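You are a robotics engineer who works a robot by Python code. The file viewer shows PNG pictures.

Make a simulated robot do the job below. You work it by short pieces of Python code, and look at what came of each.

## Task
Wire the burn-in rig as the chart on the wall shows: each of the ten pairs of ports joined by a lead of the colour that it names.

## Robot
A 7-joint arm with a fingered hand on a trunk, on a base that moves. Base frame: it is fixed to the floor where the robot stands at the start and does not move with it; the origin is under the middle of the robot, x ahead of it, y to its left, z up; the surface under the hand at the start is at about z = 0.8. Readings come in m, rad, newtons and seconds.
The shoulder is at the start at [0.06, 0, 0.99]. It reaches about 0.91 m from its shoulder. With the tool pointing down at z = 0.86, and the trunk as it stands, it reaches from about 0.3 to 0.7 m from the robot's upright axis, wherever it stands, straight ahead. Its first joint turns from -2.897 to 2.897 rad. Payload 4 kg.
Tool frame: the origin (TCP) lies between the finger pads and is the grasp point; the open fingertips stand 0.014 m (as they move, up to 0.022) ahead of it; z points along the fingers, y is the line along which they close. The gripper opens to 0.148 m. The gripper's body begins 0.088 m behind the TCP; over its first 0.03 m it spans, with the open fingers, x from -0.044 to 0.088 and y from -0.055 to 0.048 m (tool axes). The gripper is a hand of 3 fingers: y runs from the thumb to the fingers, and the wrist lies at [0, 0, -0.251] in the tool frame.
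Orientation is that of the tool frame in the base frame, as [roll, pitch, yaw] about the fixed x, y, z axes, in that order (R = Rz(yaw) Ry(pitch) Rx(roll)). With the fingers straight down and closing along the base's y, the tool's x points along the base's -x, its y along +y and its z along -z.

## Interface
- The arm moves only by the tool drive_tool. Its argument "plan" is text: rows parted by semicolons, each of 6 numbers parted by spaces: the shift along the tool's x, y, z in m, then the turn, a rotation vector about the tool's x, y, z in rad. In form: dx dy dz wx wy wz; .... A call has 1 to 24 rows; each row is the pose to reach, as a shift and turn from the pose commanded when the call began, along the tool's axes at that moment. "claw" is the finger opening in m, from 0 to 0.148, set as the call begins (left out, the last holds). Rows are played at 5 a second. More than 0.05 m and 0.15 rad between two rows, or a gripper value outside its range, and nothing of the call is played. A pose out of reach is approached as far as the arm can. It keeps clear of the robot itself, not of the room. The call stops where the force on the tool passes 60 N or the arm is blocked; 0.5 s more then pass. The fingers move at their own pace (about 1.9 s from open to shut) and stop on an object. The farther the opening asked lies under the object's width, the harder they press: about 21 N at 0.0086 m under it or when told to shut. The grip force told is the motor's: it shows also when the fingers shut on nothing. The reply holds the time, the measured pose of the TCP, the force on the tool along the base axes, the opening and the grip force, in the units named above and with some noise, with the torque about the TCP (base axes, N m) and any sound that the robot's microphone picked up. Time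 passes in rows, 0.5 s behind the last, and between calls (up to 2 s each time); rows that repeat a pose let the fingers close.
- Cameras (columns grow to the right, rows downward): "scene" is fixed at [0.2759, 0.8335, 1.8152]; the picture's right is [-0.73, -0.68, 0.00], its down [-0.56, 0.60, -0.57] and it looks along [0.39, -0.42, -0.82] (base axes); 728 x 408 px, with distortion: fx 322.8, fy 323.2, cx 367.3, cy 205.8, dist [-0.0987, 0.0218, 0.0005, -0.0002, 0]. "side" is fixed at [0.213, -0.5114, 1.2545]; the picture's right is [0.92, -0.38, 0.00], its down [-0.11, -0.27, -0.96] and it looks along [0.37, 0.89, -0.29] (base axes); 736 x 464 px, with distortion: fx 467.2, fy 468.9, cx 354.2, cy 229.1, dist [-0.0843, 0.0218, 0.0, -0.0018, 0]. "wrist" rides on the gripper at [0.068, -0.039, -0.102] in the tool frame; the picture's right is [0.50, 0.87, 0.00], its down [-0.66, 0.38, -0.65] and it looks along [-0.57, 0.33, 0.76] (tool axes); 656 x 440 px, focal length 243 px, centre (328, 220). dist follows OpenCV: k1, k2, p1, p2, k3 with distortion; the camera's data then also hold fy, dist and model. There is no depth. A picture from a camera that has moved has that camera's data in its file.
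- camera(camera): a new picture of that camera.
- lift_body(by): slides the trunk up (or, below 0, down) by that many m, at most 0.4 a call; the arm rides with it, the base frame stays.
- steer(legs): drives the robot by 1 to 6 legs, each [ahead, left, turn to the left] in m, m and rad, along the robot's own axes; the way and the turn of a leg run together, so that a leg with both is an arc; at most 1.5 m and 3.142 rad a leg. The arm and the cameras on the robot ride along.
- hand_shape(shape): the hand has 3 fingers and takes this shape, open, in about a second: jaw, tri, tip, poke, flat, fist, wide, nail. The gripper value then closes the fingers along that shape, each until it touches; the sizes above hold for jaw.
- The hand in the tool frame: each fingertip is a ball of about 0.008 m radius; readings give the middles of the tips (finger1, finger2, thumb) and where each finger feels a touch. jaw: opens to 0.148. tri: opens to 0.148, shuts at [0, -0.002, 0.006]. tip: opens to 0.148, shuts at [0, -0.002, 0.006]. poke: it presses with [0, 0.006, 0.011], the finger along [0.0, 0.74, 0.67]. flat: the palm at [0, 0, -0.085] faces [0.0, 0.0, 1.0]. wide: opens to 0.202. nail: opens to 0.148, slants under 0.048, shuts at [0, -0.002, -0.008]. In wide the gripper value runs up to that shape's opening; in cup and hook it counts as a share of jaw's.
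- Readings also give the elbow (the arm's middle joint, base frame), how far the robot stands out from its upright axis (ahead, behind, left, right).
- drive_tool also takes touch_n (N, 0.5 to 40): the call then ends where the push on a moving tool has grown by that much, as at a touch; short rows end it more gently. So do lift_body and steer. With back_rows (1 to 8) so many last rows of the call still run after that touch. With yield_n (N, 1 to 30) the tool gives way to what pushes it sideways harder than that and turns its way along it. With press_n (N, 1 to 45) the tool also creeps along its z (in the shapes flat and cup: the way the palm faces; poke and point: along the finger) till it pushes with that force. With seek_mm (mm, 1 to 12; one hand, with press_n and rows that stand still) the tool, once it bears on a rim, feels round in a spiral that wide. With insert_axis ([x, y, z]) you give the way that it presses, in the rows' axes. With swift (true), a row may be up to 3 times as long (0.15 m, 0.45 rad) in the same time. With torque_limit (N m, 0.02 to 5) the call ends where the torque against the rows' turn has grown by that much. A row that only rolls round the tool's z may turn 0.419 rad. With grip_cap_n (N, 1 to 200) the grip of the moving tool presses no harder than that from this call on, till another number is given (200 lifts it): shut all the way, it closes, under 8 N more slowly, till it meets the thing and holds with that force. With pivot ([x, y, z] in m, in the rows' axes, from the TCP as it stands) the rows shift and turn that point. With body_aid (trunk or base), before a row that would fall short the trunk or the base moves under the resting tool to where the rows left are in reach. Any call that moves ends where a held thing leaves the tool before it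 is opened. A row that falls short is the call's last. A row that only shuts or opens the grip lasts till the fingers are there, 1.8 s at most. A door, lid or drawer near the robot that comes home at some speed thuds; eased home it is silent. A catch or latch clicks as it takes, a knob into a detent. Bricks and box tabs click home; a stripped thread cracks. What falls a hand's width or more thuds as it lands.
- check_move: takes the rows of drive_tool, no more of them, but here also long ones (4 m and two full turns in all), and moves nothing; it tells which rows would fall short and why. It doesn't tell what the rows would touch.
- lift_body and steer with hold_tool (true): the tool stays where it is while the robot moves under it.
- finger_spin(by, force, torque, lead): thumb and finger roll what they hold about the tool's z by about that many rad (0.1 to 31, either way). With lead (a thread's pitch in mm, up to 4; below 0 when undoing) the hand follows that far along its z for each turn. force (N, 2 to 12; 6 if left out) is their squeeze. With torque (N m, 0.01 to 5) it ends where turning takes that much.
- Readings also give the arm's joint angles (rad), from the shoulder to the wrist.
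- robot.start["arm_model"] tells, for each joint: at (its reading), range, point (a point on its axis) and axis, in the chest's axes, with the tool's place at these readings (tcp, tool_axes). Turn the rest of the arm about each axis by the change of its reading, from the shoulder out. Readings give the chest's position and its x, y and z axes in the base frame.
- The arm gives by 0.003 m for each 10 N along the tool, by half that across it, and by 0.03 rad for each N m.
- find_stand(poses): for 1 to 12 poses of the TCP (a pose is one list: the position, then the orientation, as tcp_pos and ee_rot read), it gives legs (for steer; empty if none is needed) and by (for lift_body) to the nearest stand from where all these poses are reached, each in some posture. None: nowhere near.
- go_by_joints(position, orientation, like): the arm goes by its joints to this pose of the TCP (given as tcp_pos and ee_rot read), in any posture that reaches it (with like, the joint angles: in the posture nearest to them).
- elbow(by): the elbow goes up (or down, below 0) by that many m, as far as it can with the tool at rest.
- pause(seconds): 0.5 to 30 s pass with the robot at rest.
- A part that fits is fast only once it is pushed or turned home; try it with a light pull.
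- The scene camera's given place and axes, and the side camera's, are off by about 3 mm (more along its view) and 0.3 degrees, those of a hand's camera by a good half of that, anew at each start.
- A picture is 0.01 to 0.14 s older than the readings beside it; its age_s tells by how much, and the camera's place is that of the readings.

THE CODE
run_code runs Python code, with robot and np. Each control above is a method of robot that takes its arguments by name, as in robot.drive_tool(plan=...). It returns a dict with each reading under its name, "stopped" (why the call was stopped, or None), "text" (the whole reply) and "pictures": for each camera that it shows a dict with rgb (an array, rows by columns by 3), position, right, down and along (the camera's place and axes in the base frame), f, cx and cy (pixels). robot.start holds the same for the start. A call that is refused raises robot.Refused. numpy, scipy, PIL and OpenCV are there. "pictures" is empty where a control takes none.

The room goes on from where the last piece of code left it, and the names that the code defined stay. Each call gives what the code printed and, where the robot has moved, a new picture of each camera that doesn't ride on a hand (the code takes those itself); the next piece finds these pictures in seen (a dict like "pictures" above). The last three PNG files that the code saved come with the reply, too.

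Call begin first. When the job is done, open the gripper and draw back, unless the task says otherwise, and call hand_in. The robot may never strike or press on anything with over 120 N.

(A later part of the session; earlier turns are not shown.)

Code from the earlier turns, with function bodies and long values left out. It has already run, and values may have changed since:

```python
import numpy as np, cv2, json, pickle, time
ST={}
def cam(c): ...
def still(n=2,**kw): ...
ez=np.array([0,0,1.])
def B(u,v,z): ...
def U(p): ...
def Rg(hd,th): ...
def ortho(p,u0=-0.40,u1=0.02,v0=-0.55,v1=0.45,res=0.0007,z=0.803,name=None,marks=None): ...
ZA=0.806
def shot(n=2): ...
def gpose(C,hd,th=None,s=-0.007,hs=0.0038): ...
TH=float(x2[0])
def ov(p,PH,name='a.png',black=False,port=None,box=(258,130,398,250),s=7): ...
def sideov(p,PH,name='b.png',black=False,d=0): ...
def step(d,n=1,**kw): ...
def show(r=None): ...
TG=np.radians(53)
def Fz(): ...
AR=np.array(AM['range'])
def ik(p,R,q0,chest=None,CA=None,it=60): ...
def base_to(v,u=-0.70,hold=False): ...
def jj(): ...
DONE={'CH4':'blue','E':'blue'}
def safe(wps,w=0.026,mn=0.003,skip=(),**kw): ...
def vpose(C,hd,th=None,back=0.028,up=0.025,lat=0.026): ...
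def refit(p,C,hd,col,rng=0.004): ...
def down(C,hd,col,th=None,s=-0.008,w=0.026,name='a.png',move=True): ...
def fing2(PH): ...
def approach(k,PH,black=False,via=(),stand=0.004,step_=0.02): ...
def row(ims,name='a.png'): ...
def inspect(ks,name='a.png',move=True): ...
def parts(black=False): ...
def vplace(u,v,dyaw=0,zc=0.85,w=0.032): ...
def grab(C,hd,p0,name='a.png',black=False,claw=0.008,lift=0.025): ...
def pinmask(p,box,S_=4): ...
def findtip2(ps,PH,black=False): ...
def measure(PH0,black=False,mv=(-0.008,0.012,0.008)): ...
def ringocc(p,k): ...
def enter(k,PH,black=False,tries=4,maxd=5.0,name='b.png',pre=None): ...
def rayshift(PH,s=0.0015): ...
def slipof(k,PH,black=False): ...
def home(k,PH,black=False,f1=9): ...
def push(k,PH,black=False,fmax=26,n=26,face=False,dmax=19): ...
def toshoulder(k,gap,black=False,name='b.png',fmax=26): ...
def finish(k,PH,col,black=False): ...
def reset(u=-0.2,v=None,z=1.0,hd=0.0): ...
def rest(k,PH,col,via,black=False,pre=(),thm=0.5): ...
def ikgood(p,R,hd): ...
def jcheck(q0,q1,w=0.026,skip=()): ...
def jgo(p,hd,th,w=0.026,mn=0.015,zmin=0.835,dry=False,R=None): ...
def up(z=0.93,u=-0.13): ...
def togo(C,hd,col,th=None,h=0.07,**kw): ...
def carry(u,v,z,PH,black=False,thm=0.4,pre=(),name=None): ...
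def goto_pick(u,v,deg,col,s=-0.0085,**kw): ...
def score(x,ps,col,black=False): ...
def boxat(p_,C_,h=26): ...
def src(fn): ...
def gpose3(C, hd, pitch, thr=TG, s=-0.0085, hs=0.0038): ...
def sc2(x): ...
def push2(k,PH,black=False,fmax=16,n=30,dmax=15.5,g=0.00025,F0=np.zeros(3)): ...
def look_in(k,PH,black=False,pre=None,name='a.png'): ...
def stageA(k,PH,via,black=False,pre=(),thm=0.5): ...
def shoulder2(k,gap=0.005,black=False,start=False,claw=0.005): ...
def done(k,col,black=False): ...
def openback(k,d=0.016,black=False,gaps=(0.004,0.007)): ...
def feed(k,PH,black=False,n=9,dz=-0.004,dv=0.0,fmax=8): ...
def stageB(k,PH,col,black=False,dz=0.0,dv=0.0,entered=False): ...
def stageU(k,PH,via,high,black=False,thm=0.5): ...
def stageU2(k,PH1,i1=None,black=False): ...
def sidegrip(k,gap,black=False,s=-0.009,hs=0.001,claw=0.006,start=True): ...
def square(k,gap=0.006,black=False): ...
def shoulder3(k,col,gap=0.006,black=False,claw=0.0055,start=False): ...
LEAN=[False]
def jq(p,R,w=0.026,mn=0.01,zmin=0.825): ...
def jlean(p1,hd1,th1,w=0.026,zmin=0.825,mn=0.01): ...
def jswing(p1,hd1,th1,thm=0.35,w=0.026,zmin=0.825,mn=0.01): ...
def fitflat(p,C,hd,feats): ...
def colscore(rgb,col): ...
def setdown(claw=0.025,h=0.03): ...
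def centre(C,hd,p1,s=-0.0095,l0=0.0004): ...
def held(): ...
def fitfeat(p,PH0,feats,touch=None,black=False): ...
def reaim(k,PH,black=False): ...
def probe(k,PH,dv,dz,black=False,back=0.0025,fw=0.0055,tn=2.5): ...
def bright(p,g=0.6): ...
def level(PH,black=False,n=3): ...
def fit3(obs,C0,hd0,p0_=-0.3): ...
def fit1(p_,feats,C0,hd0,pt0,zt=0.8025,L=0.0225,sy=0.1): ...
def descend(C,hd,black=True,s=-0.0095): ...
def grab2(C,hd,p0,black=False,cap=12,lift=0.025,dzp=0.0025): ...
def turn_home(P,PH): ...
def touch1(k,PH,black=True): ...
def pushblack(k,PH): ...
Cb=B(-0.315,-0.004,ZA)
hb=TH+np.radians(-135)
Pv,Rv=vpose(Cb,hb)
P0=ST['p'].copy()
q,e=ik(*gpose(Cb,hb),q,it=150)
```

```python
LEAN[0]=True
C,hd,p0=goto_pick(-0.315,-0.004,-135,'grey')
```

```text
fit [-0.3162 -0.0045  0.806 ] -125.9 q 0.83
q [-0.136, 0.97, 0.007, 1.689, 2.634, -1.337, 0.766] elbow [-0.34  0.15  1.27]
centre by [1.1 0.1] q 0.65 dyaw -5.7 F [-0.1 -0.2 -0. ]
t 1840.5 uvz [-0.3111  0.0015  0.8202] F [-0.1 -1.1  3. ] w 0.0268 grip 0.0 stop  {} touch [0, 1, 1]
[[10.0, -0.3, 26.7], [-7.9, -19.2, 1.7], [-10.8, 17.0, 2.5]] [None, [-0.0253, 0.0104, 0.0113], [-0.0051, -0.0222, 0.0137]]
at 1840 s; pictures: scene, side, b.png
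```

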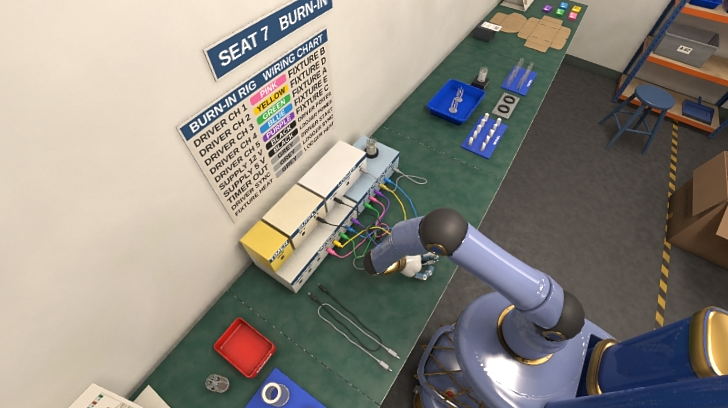

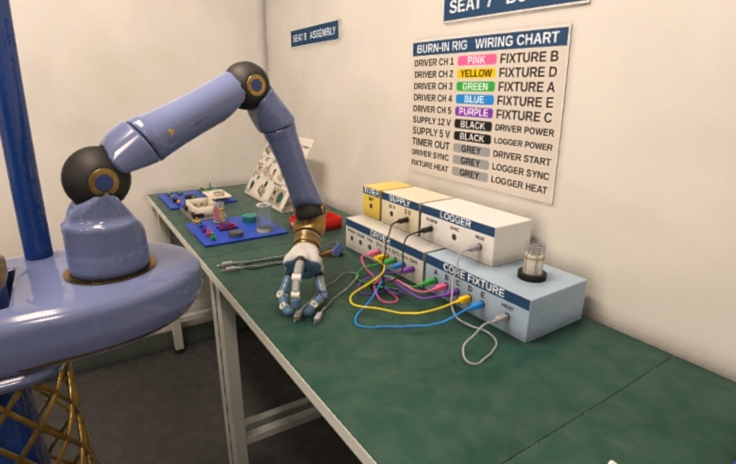

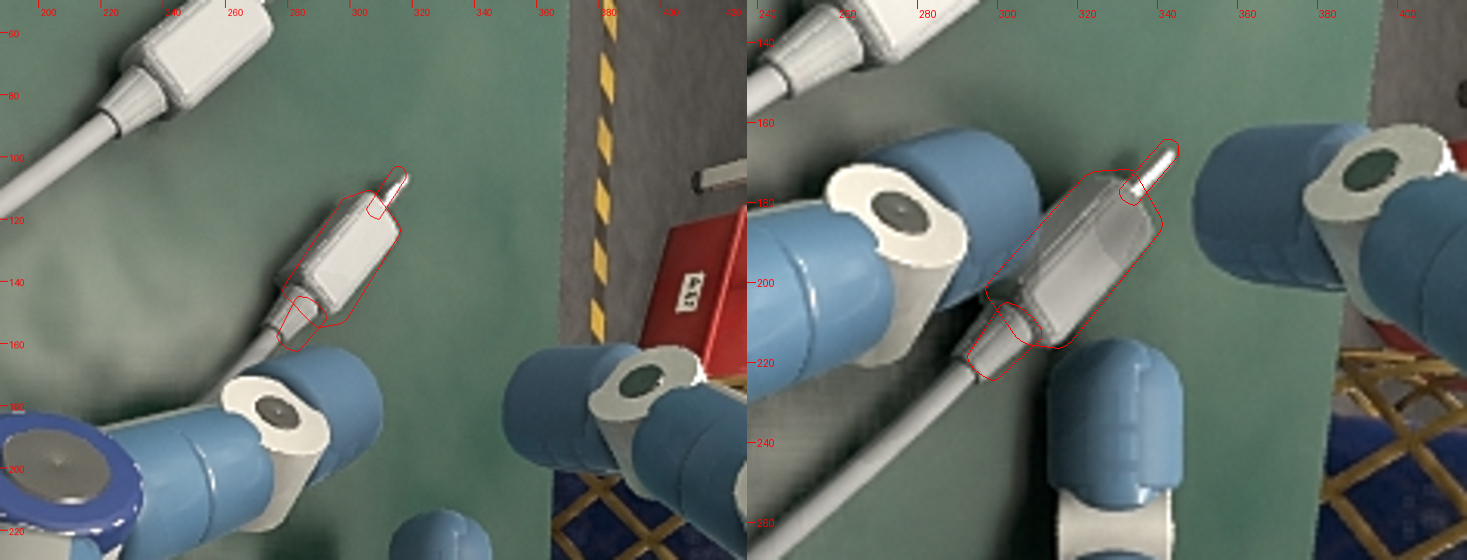

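```python
step(ez*0.012,2)
C,hd,p0=down(C,hd,'grey',name='a.png')
print(np.degrees(hd-TH))
```

```text
centre by [ 0.9 -0.1] q 0.66 dyaw -2.7 F [-0.2  0.1 -0. ]
t 1848.0 uvz [-0.31    0.0007  0.821 ] F [ 0.5 -1.7  6.9] w 0.0251 grip 0.1 stop  {} touch [0, 1, 1]
[[9.9, 1.4, 26.8], [-8.6, -17.8, 2.3], [-10.6, 17.7, 2.6]] [None, [-0.0253, 0.0101, 0.0113], [-0.0048, -0.0206, 0.0146]]
-132.14404302078557
at 1848 s; pictures: scene, side, a.png
```

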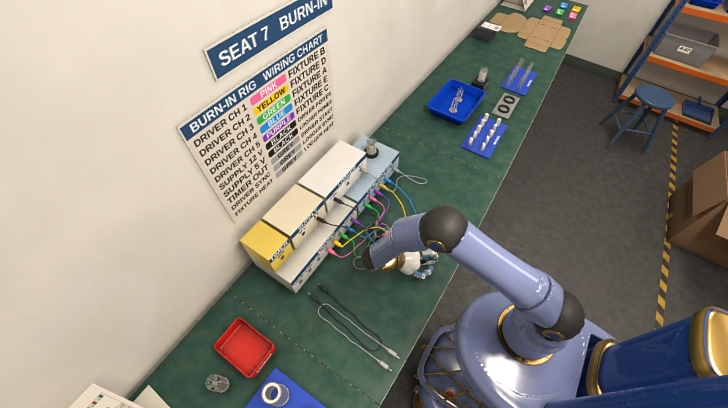

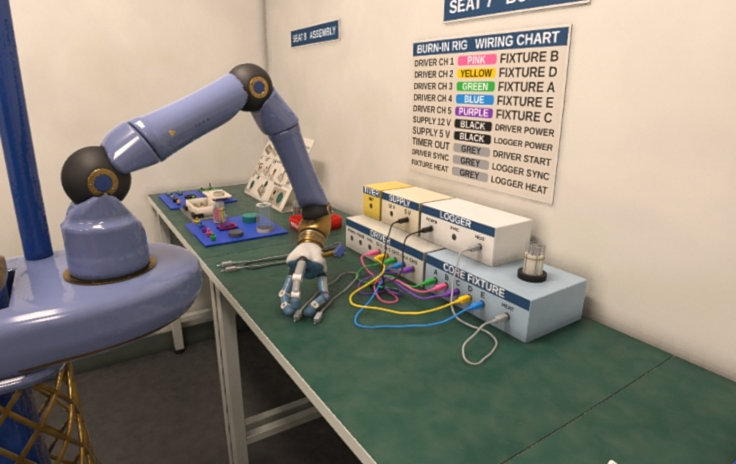

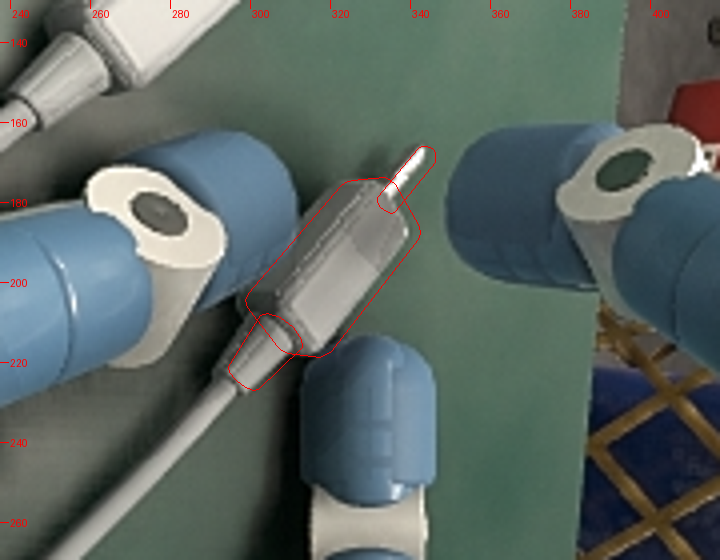

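```python
PH,p,ia,ib=grab2(C,hd,p0)
row([ia,ib]); show()
```

```text
w 0.0145 grip 11.7 F [-0.6 -0.4  7.4] tips [[-4.4, 0.4, 13.1], [-6.8, -11.5, 2.4], [-9.6, 11.3, 1.8]] touch [[0.8, 0.8, 5.2], [-7.5, -5.4, 1.9], [-8.9, 6.5, -0.3]]
pinch at [-8.1  1.3  1.5]
w 0.0132 grip 5.7 F [-0.1 -0.2  0.4] tips [[-2.4, 0.2, 13.4], [-6.5, -11.5, 1.9], [-9.3, 11.4, 1.0]] touch [None, [-7.7, -6.5, 1.6], [-8.3, 5.9, 0.4]]
t 1857.8 uvz [-0.3106  0.0013  0.8395] F [-0.1 -0.2  0.4] w 0.0132 grip 5.7 stop  {} touch [0, 1, 1]
at 1858 s; pictures: scene, side, a.png
```

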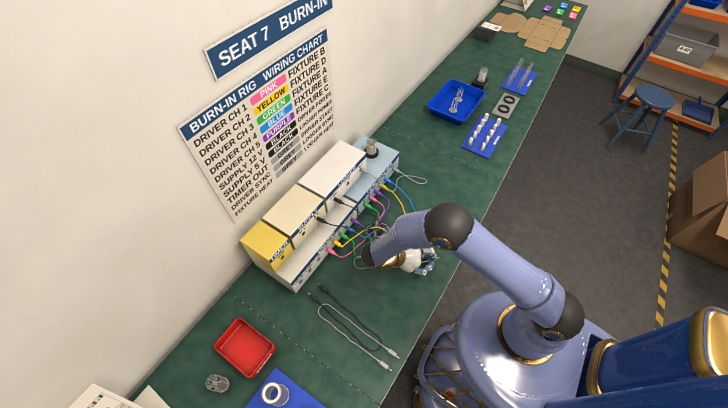

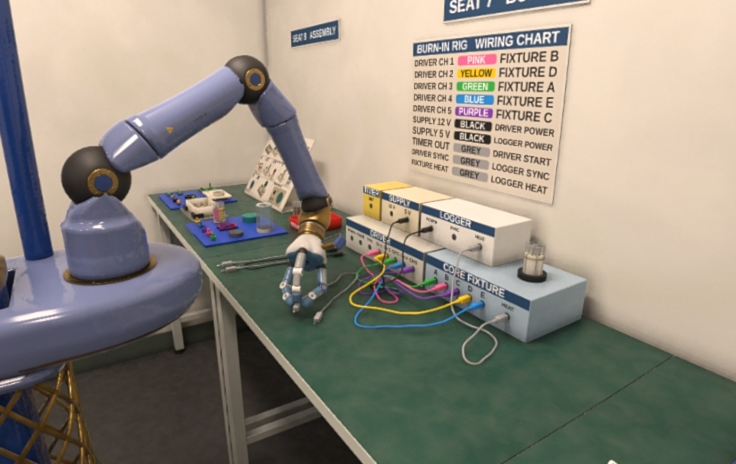

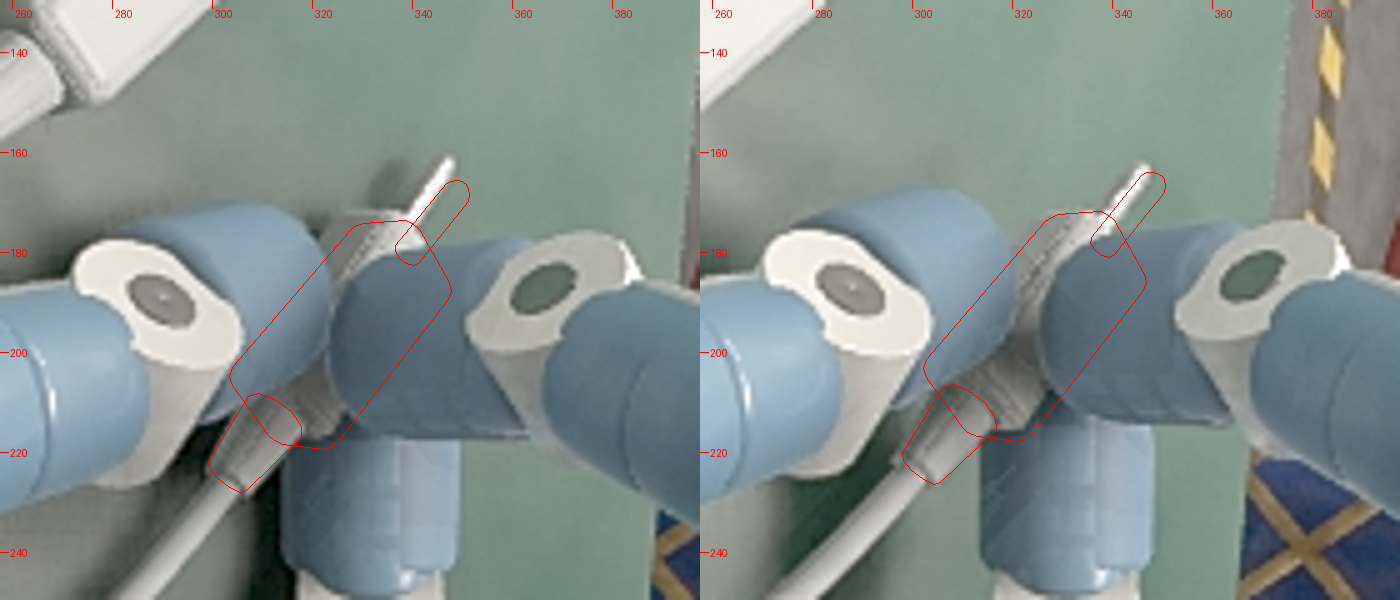

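```python
still(4); fing2(PH); src(jlean); src(held)
p=shot(0); ov(bright(p),PH,'a.png',False,s=5)
```

```text
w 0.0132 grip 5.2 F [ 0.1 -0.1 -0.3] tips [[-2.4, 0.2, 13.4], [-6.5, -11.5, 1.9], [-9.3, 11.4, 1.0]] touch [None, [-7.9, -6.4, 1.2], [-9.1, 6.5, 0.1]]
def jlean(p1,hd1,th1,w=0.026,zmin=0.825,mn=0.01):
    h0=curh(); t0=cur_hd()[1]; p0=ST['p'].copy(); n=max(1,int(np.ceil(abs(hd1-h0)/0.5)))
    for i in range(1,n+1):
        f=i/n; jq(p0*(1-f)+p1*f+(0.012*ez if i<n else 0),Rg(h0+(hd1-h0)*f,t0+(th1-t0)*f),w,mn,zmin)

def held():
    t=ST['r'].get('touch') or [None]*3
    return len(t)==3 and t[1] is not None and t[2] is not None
at 1859 s; pictures: scene, side, a.png
```

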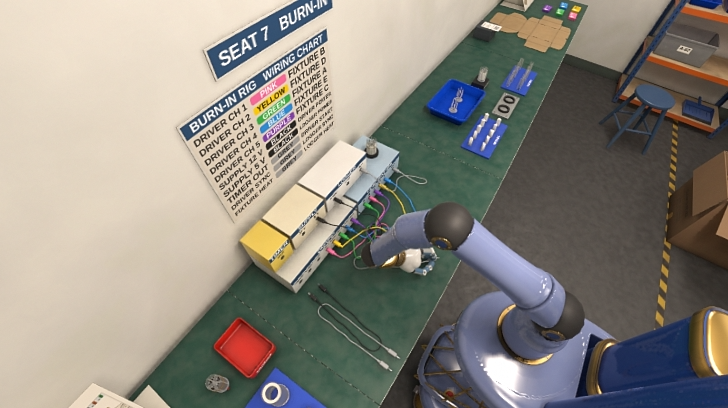

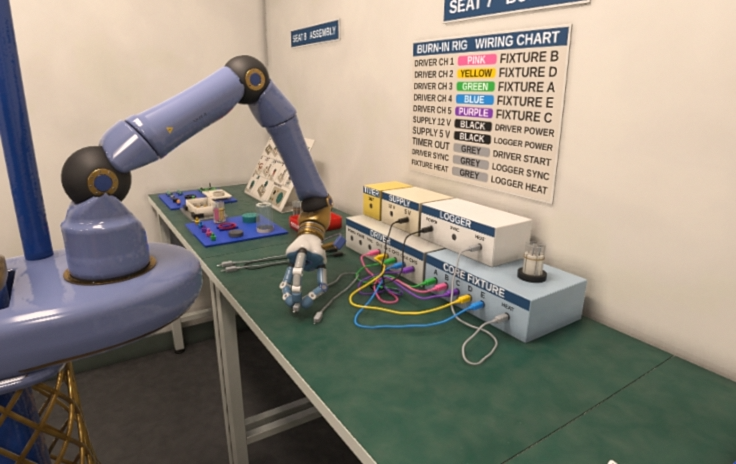

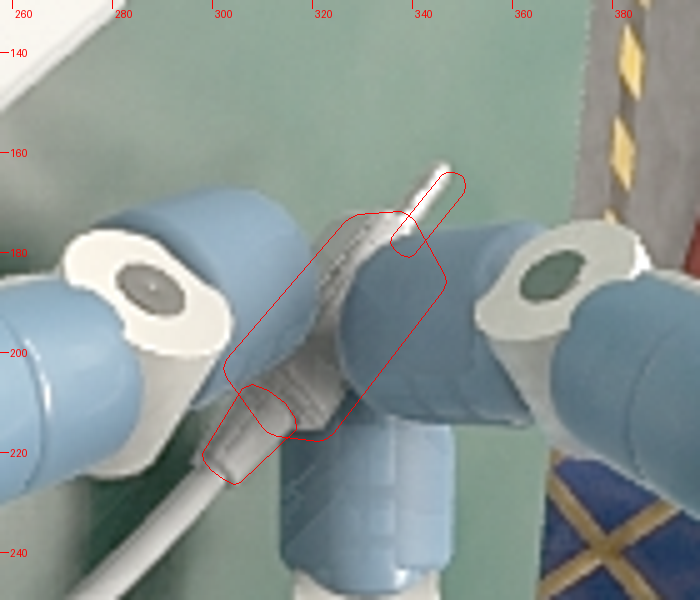

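```python
step(-ez*0.015,3); still(5,claw=0.0,grip_cap_n=13); fing2(PH); show()
p=shot(0); ov(bright(p),PH,'a.png',False,s=5)
```

```text
w 0.0132 grip 5.9 F [-0.1 -0.   0. ] tips [[-2.4, 0.2, 13.4], [-6.5, -11.5, 1.9], [-9.3, 11.4, 1.0]] touch [None, [-7.3, -6.5, 2.0], [-8.6, 5.8, 0.6]]
t 1860.7 uvz [-0.3115  0.0008  0.8263] F [-0.1 -0.   0. ] w 0.0132 grip 5.9 stop  {} touch [0, 1, 1]
at 1861 s; pictures: scene, side, a.png
```

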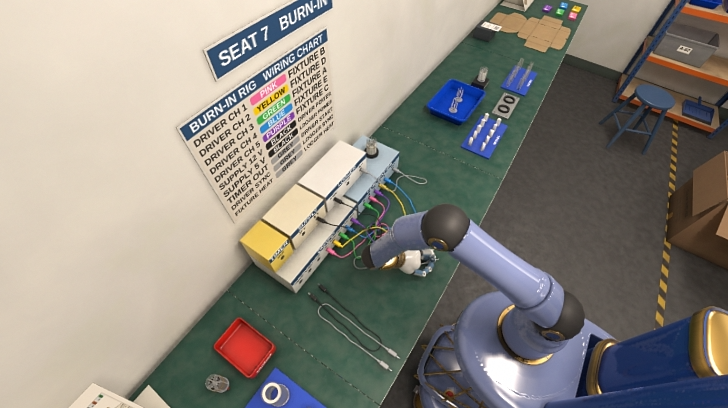

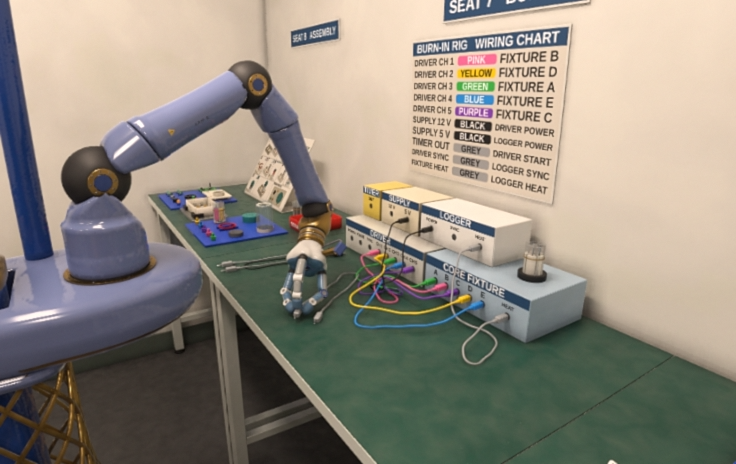

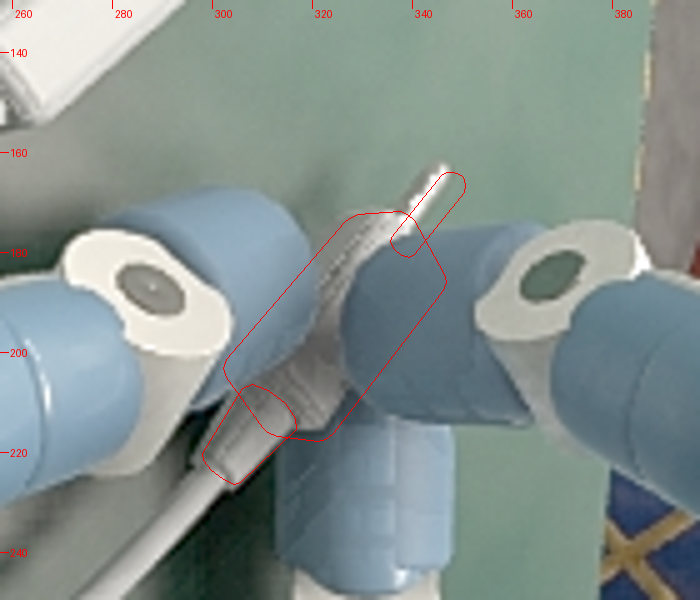

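```python
for i in range(10):
    step(-ez*0.0012,1)
    if Fz()>2: break
still(3,claw=0.018); still(3,claw=0.025); show()
step(ez*0.012,2)
p=shot(); C,hd,q=refit(p,C,hd,'grey'); print(U(C),np.degrees(hd-TH),q)
C,hd,p0=down(C,hd,'grey',name='a.png',s=-0.0105)
```

```text
t 1866.6 uvz [-0.3121  0.0023  0.8189] F [-1.1  0.4  4.9] w 0.0249 grip 0.0 stop  {} touch [0, 1, 1]
[-0.3177 -0.0053  0.806 ] -132.24842970271771 0.6861239387080827
centre by [1.4 1. ] q 0.63 dyaw -0.0 F [-0.  -0.2 -0.2]
t 1874.4 uvz [-0.3118  0.0028  0.8219] F [ 1.  -0.3  3.7] w 0.0263 grip 0.1 stop  {} touch [0, 0, 1]
[[7.3, 0.1, 26.0], [-11.8, -18.8, 2.4], [-11.8, 16.6, 3.7]] [None, None, [-0.005, -0.0227, 0.0148]]
at 1874 s; pictures: scene, side, a.png
```

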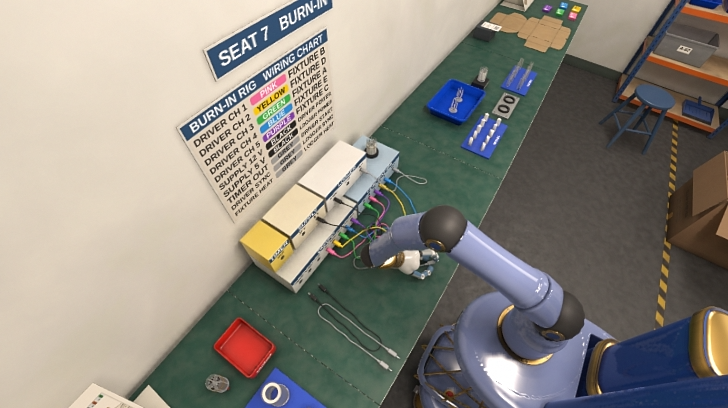

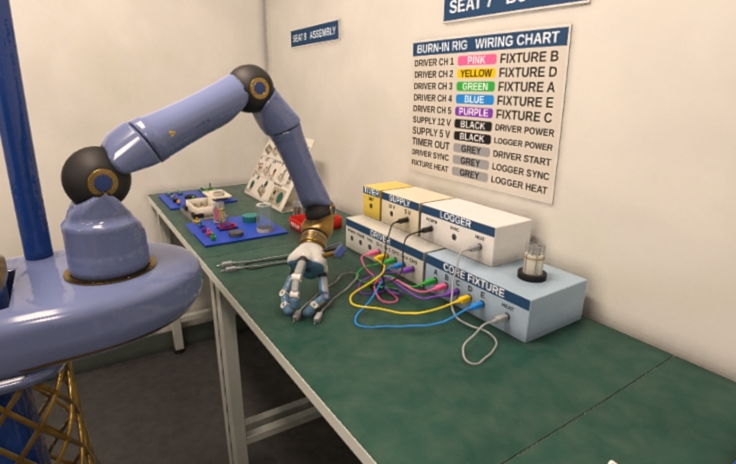

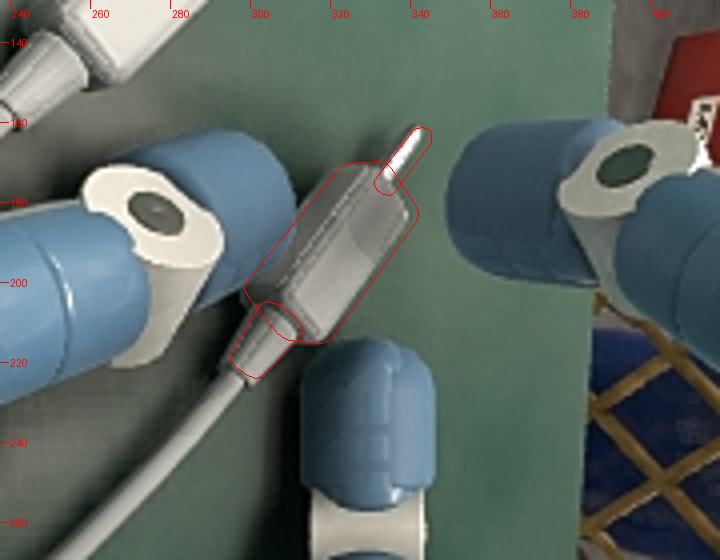

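```python
p2=centre(C,hd,p0,s=-0.0105,l0=0)
PH,p,ia,ib=grab2(C,hd,p2)
row([ia,ib]); show()
```

```text
shift 1.3 1.1
[[7.4, 0.3, 27.2], [-11.6, -18.6, 3.6], [-11.1, 17.4, 3.1]]
w 0.0152 grip 12.1 F [-1.   1.   7.9] tips [[-5.4, -0.5, 13.1], [-8.9, -13.3, 2.6], [-10.3, 9.6, 2.8]] touch [[-0.9, -1.9, 6.3], [-9.7, -7.9, 3.7], [-8.0, 4.6, 1.7]]
pinch at [-9.5  0.1  1. ]
w 0.0143 grip 12.2 F [ 0.2  0.  -0. ] tips [[-8.4, -0.3, 11.9], [-8.9, -11.2, 2.2], [-9.8, 10.6, 2.3]] touch [[-6.1, -0.4, 4.6], [-9.5, -6.1, 1.0], [-9.2, 6.4, 1.3]]
t 1887.7 uvz [-0.3136  0.0016  0.8408] F [ 0.2  0.  -0. ] w 0.0143 grip 12.2 stop  {} touch [1, 1, 1]
at 1888 s; pictures: scene, side, a.png
```

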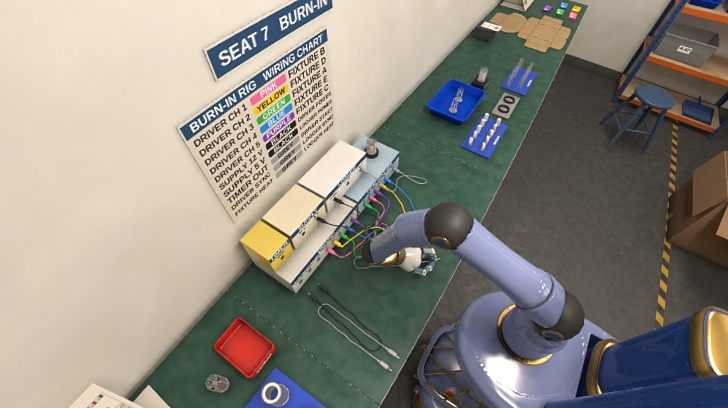

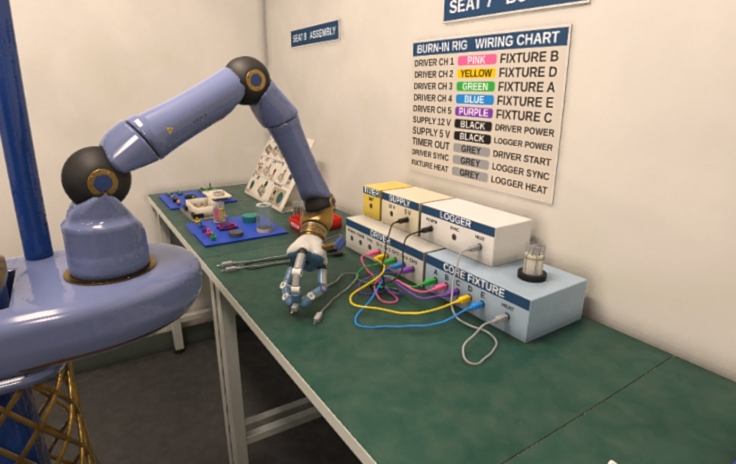

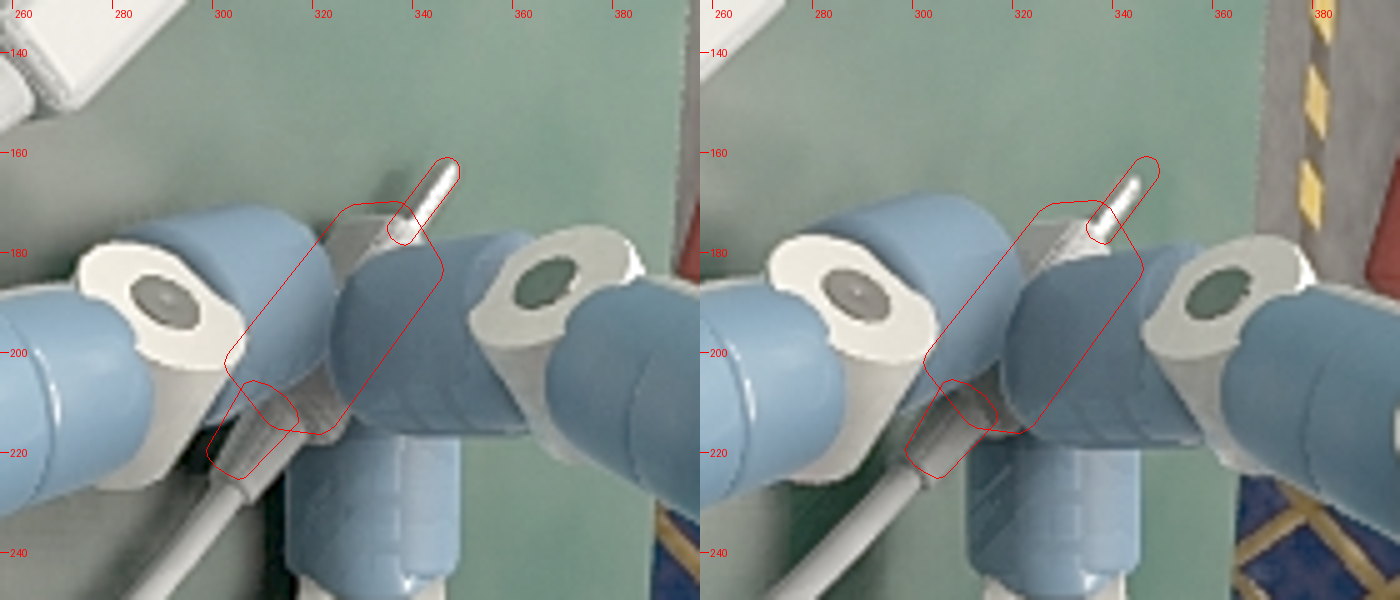

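```python
k='DSYNC'
carry(-0.15,0.205,0.875,PH,False); jj(); LEAN[0]=False
PH1,i1=measure(PH,False); PH1=rayshift(PH1); i1.save('c.png')
print(np.linalg.norm(PH1[0]-PH[0]))
p=shot(0); sideov(p,PH1,'b.png',False)
```

```text
w 0.0144 grip 12.5 F [ 0.7 -0.6  0.9] tips [[-9.3, -0.8, 12.5], [-9.2, -12.4, 2.1], [-8.7, 10.1, 2.3]] touch [[-5.5, -0.4, 3.9], [-9.7, -7.1, 1.7], [-9.8, 4.7, 2.4]]
q [-0.311, 0.684, -0.007, 2.37, 0.337, -0.841, 1.018] elbow [-0.41  0.19  1.34]
tip [342.3776 164.6305]
pinch at [-8.8 -1.   2.2]
inhand mm [-0.8  0.2 -0.5] yaw,pitch deg [ 1.3 -4.6] res [0.3 0.1 0.  0. ]
0.002472532094397266
at 1898 s; pictures: scene, side, c.png, b.png
```

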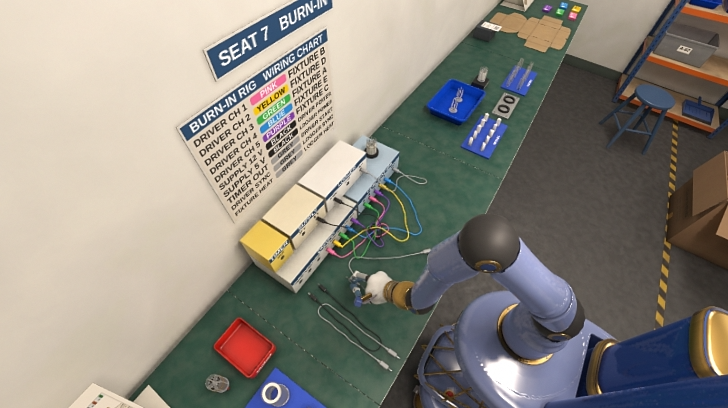

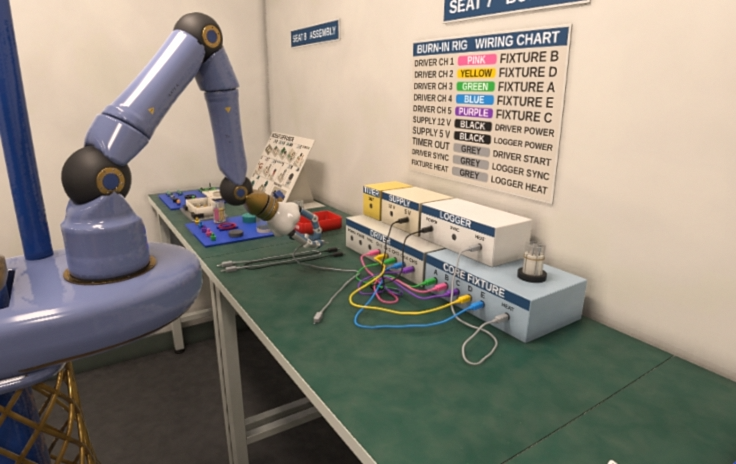

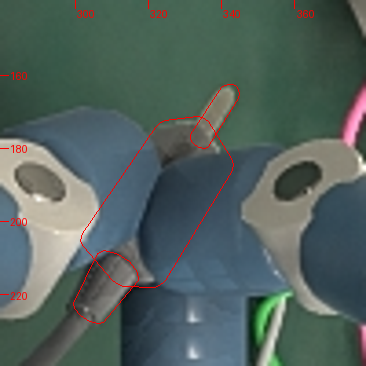

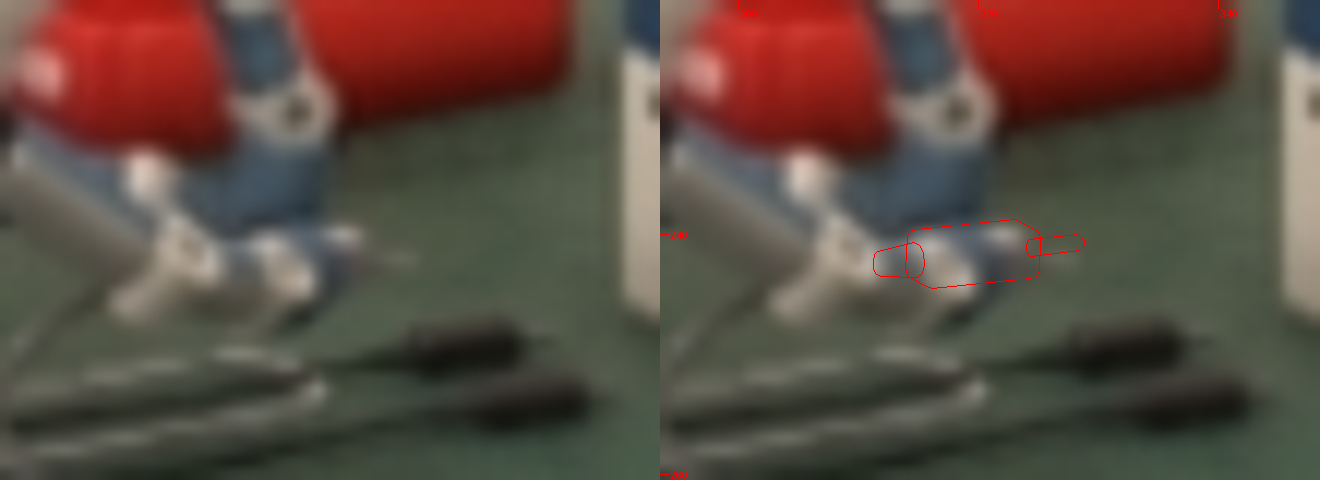

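```python
approach(k,PH1,False)
p=look_in(k,PH1,False,pre=i1.resize((605,605)))
```

```text
port seen off [ 0.  -0.3  0.6] tip err [-0.3  1.2 -0.5]
port seen off [-0.  -0.2  0.3] tip err [-0.3 -0.1  0.7]
t 1902.5 uvz [-0.0413  0.2061  0.8481] F [-0.  -0.1 -0.2] w 0.0142 grip 11.9 stop  {} touch [1, 1, 1]
w 0.0141 grip 11.7 F [-0.  -0.1  0.1] tips [[-10.3, 1.4, 12.7], [-9.7, -10.9, 3.4], [-9.0, 11.8, 3.2]] touch [[-6.2, -0.4, 5.8], [-9.7, -4.6, 3.4], [-8.1, 6.6, 4.1]]
at 1903 s; pictures: scene, side, a.png
```

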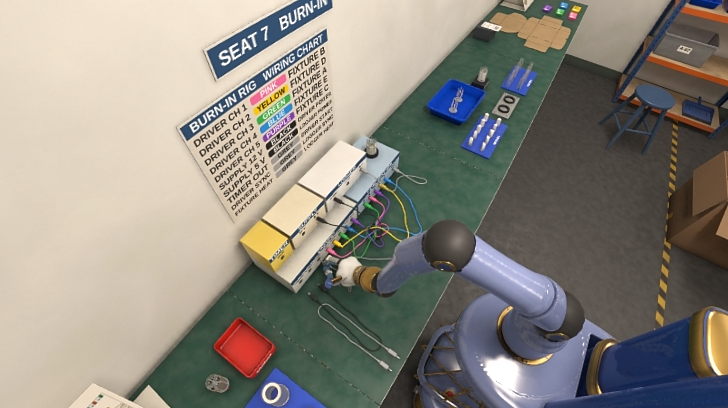

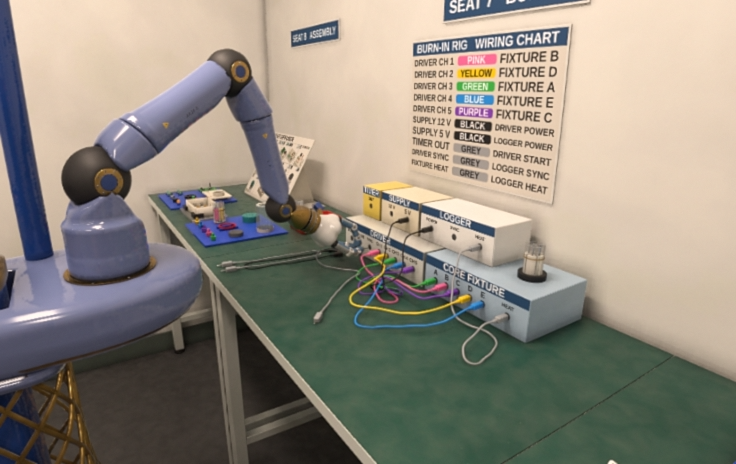

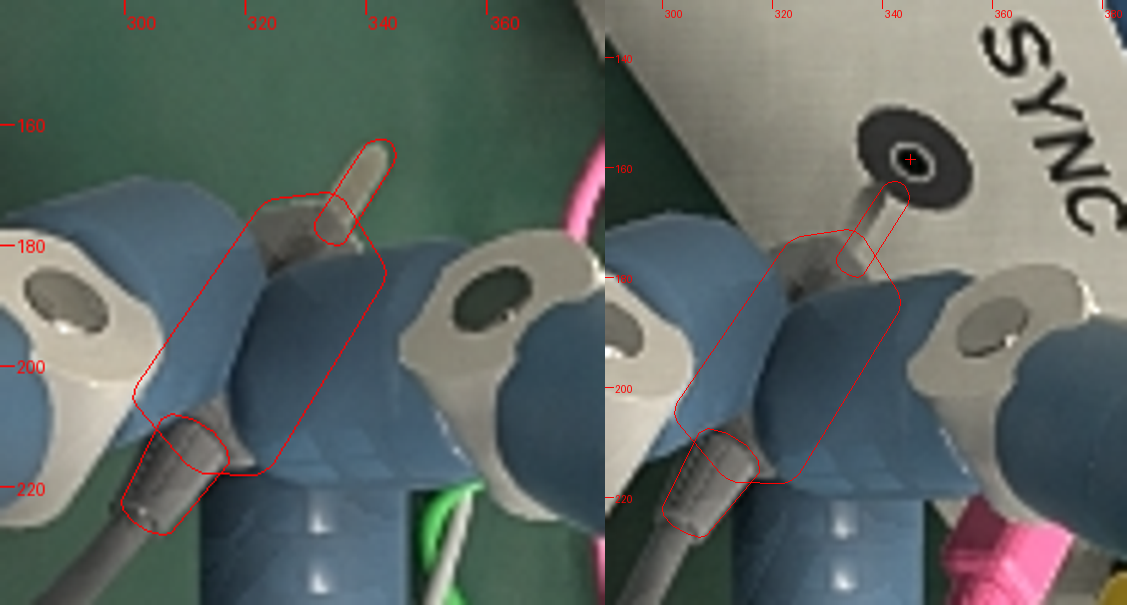

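```python
res=stageB(k,PH1,'grey'); print(res)
```

```text
depth 4.1 [-0.2 -0.2  0.4] miss v,z [2.3 4.8] ring 0.08
entered True ring 0.08
force 4.4:-2,-0.7,-0.2 | 4.7:-4,-0.9,0.5 | 4.6:-4,0.1,0.1 | 8.1:-3,0.4,0.1 | 8.3:-4,-1.1,0.3 | 8.5:-5,-0.2,0.2 | 9.5:-6,-0.5,0.9 | 10.2:-8,0.2,-0.3 | 11.0:-11,-0.8,1.3 | 11.4:-11,-1.1,1.3 | 11.4:-10,-0.3,1.0 | 11.9:-11,-0.1,0.3 | 10.8:-11,-0.3,0.0 | 15.0:-13,-0.8,0.0 w 0.0161
w 0.0161 grip 12.2 F [-13.2  -0.8   0. ] tips [[-11.6, 1.4, 13.6], [-9.4, -10.8, 3.3], [-10.5, 12.6, 3.8]] touch [[-7.2, 0.1, 6.1], [-9.6, -4.6, 4.5], [-10.2, 7.4, 3.7]]
force
at 1915 s; pictures: scene, side, c.png, b.png
```

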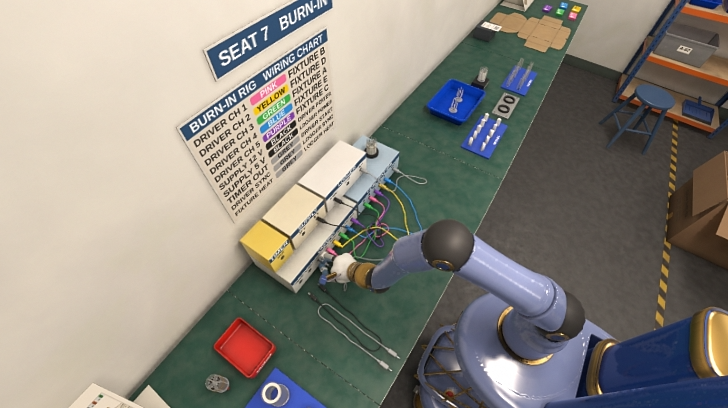

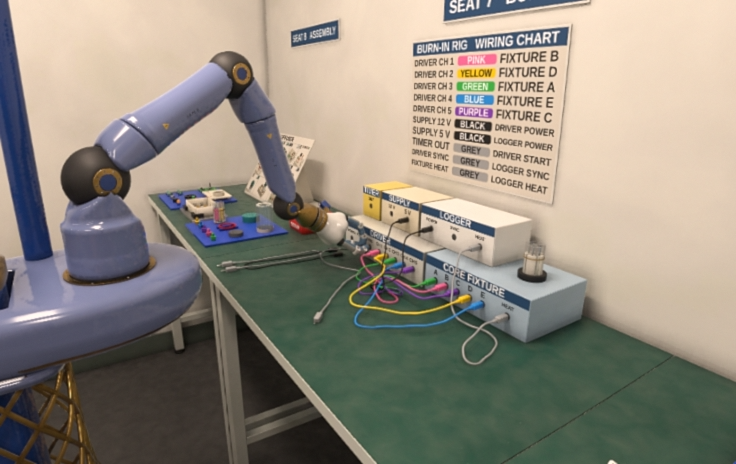

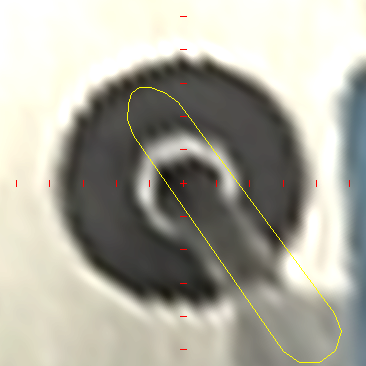

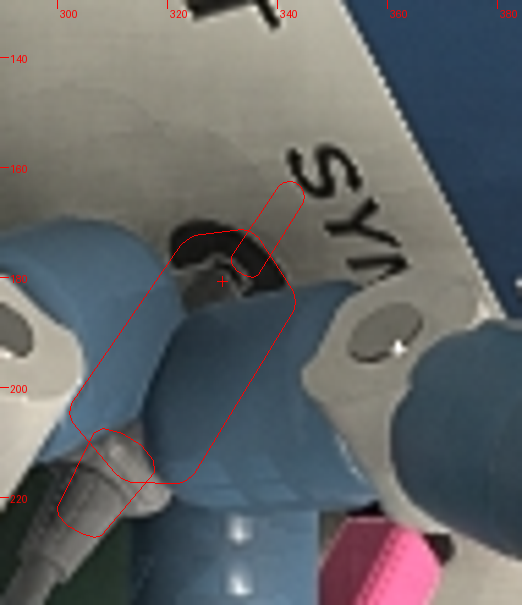

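```python
src(openback); src(square); src(shoulder3)
openback(k,0.012,gaps=(0.003,0.005,0.007))
```

```text
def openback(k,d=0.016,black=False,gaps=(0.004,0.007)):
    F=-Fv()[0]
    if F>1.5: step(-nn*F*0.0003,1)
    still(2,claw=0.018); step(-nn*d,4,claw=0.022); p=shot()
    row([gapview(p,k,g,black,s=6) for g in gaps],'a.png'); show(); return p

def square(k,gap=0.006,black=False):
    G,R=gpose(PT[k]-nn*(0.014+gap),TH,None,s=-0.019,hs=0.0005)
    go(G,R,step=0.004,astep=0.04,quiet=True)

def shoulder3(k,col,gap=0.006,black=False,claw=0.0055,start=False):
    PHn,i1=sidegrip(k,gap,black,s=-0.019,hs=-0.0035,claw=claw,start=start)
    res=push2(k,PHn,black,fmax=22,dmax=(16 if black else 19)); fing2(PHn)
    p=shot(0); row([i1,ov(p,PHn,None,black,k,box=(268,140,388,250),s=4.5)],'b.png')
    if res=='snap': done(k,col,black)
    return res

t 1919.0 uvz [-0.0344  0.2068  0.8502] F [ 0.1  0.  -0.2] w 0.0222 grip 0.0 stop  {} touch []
at 1919 s; pictures: scene, side, a.png
```

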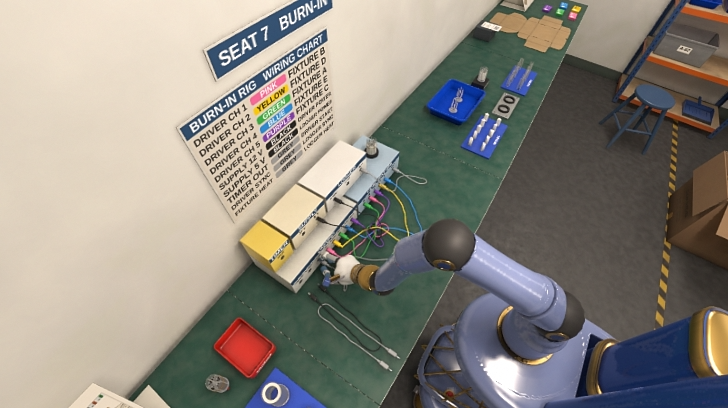

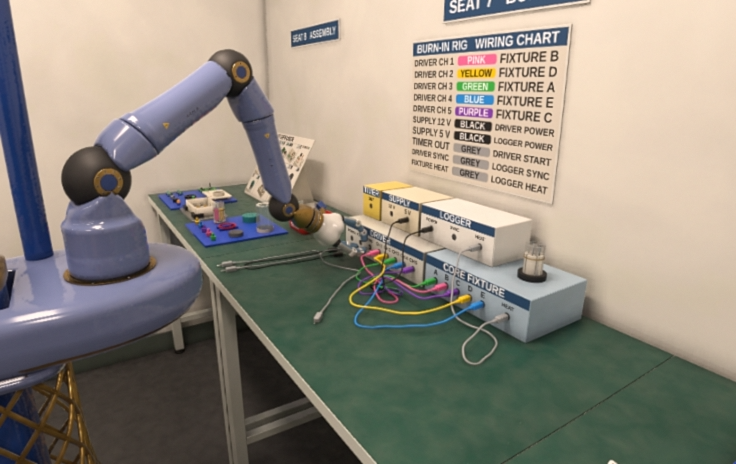

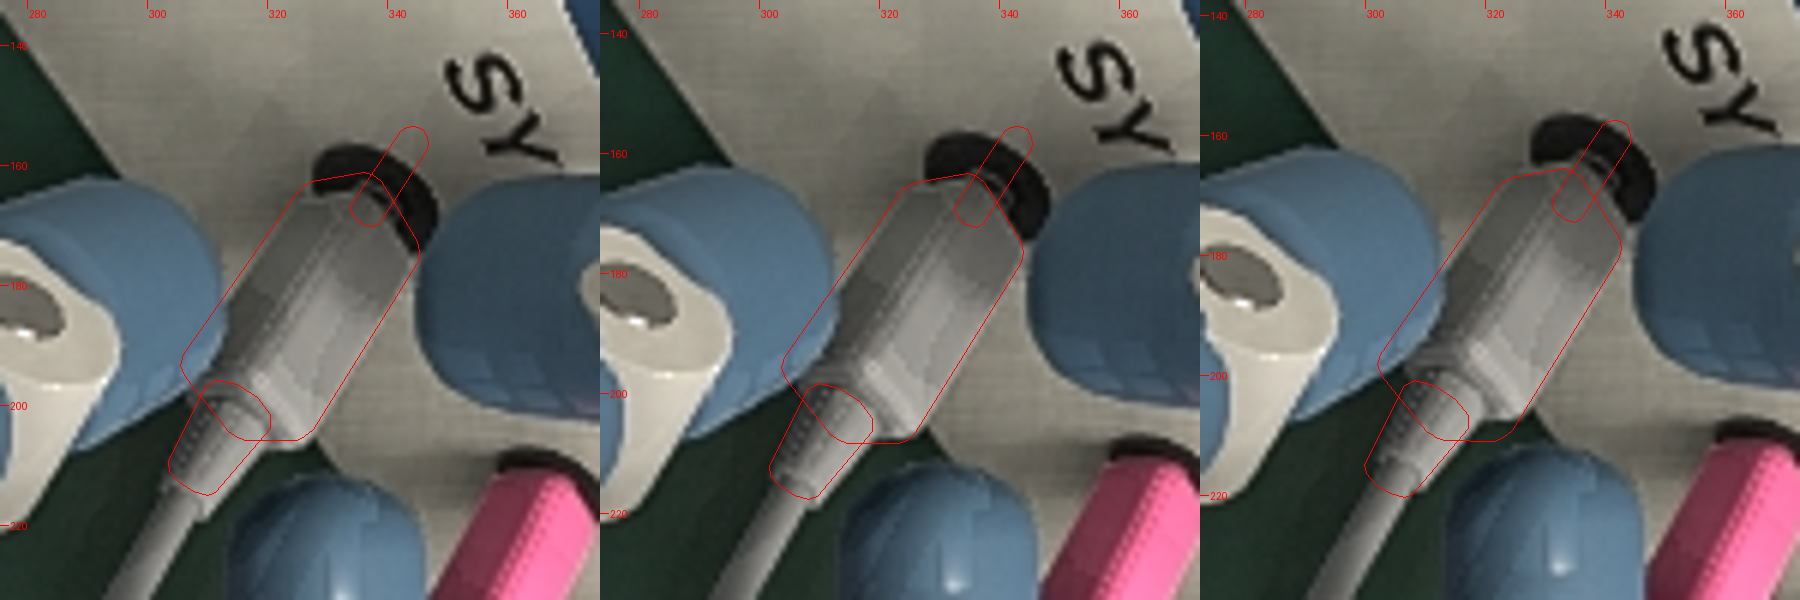

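```python
still(1,grip_cap_n=200); square(k,0.0045); res=shoulder3(k,'grey',gap=0.0045); print(res)
```

```text
t 1923.0 uvz [-0.0383  0.2055  0.8417] F [-0.2 -0.2 -0.3] w 0.0222 grip 0.0 stop  {} touch []
w 0.0126 grip 5.0 F [-1.6 -0.4  3.1] tips [[-14.2, 0.5, 12.3], [-21.3, -8.4, 1.2], [-21.6, 9.3, 1.4]] touch [[-9.1, -0.4, 4.8], [-17.9, -4.1, -0.7], [-20.0, 3.6, -1.4]]
snap 8.7:-4,0.1,1.1 | 9.1:-5,-0.6,2.0 | 9.0:-6,0.0,3.0 | 9.5:-6,0.0,-0.1 | 10.4:-11,-0.6,1.4 | 10.6:-11,0.3,0.7 | 11.1:-12,-0.3,1.3 | 12.6:-13,-1.0,1.6 | 13.3:-8,-0.4,0.9 [snap] w 0.0126
w 0.0126 grip 4.5 F [-8.2 -0.4  0.9] tips [[-13.9, 0.9, 11.6], [-21.3, -8.7, 1.4], [-21.3, 9.7, 0.4]] touch [[-11.0, 4.2, 4.2], [-17.4, -6.0, -1.6], [-18.1, 5.8, 0.1]]
t 1933.2 uvz [-0.0395  0.204   0.8461] F [ 0.5  0.1 -0.9] w 0.022 grip 0.1 stop  {} touch []
t 1934.5 uvz [-0.0498  0.2035  0.8674] F [-1.1  0.1 -0.2] w 0.022 grip 0.0 stop  {} touch []
snap
at 1936 s; pictures: scene, side, b.png, a.png
```

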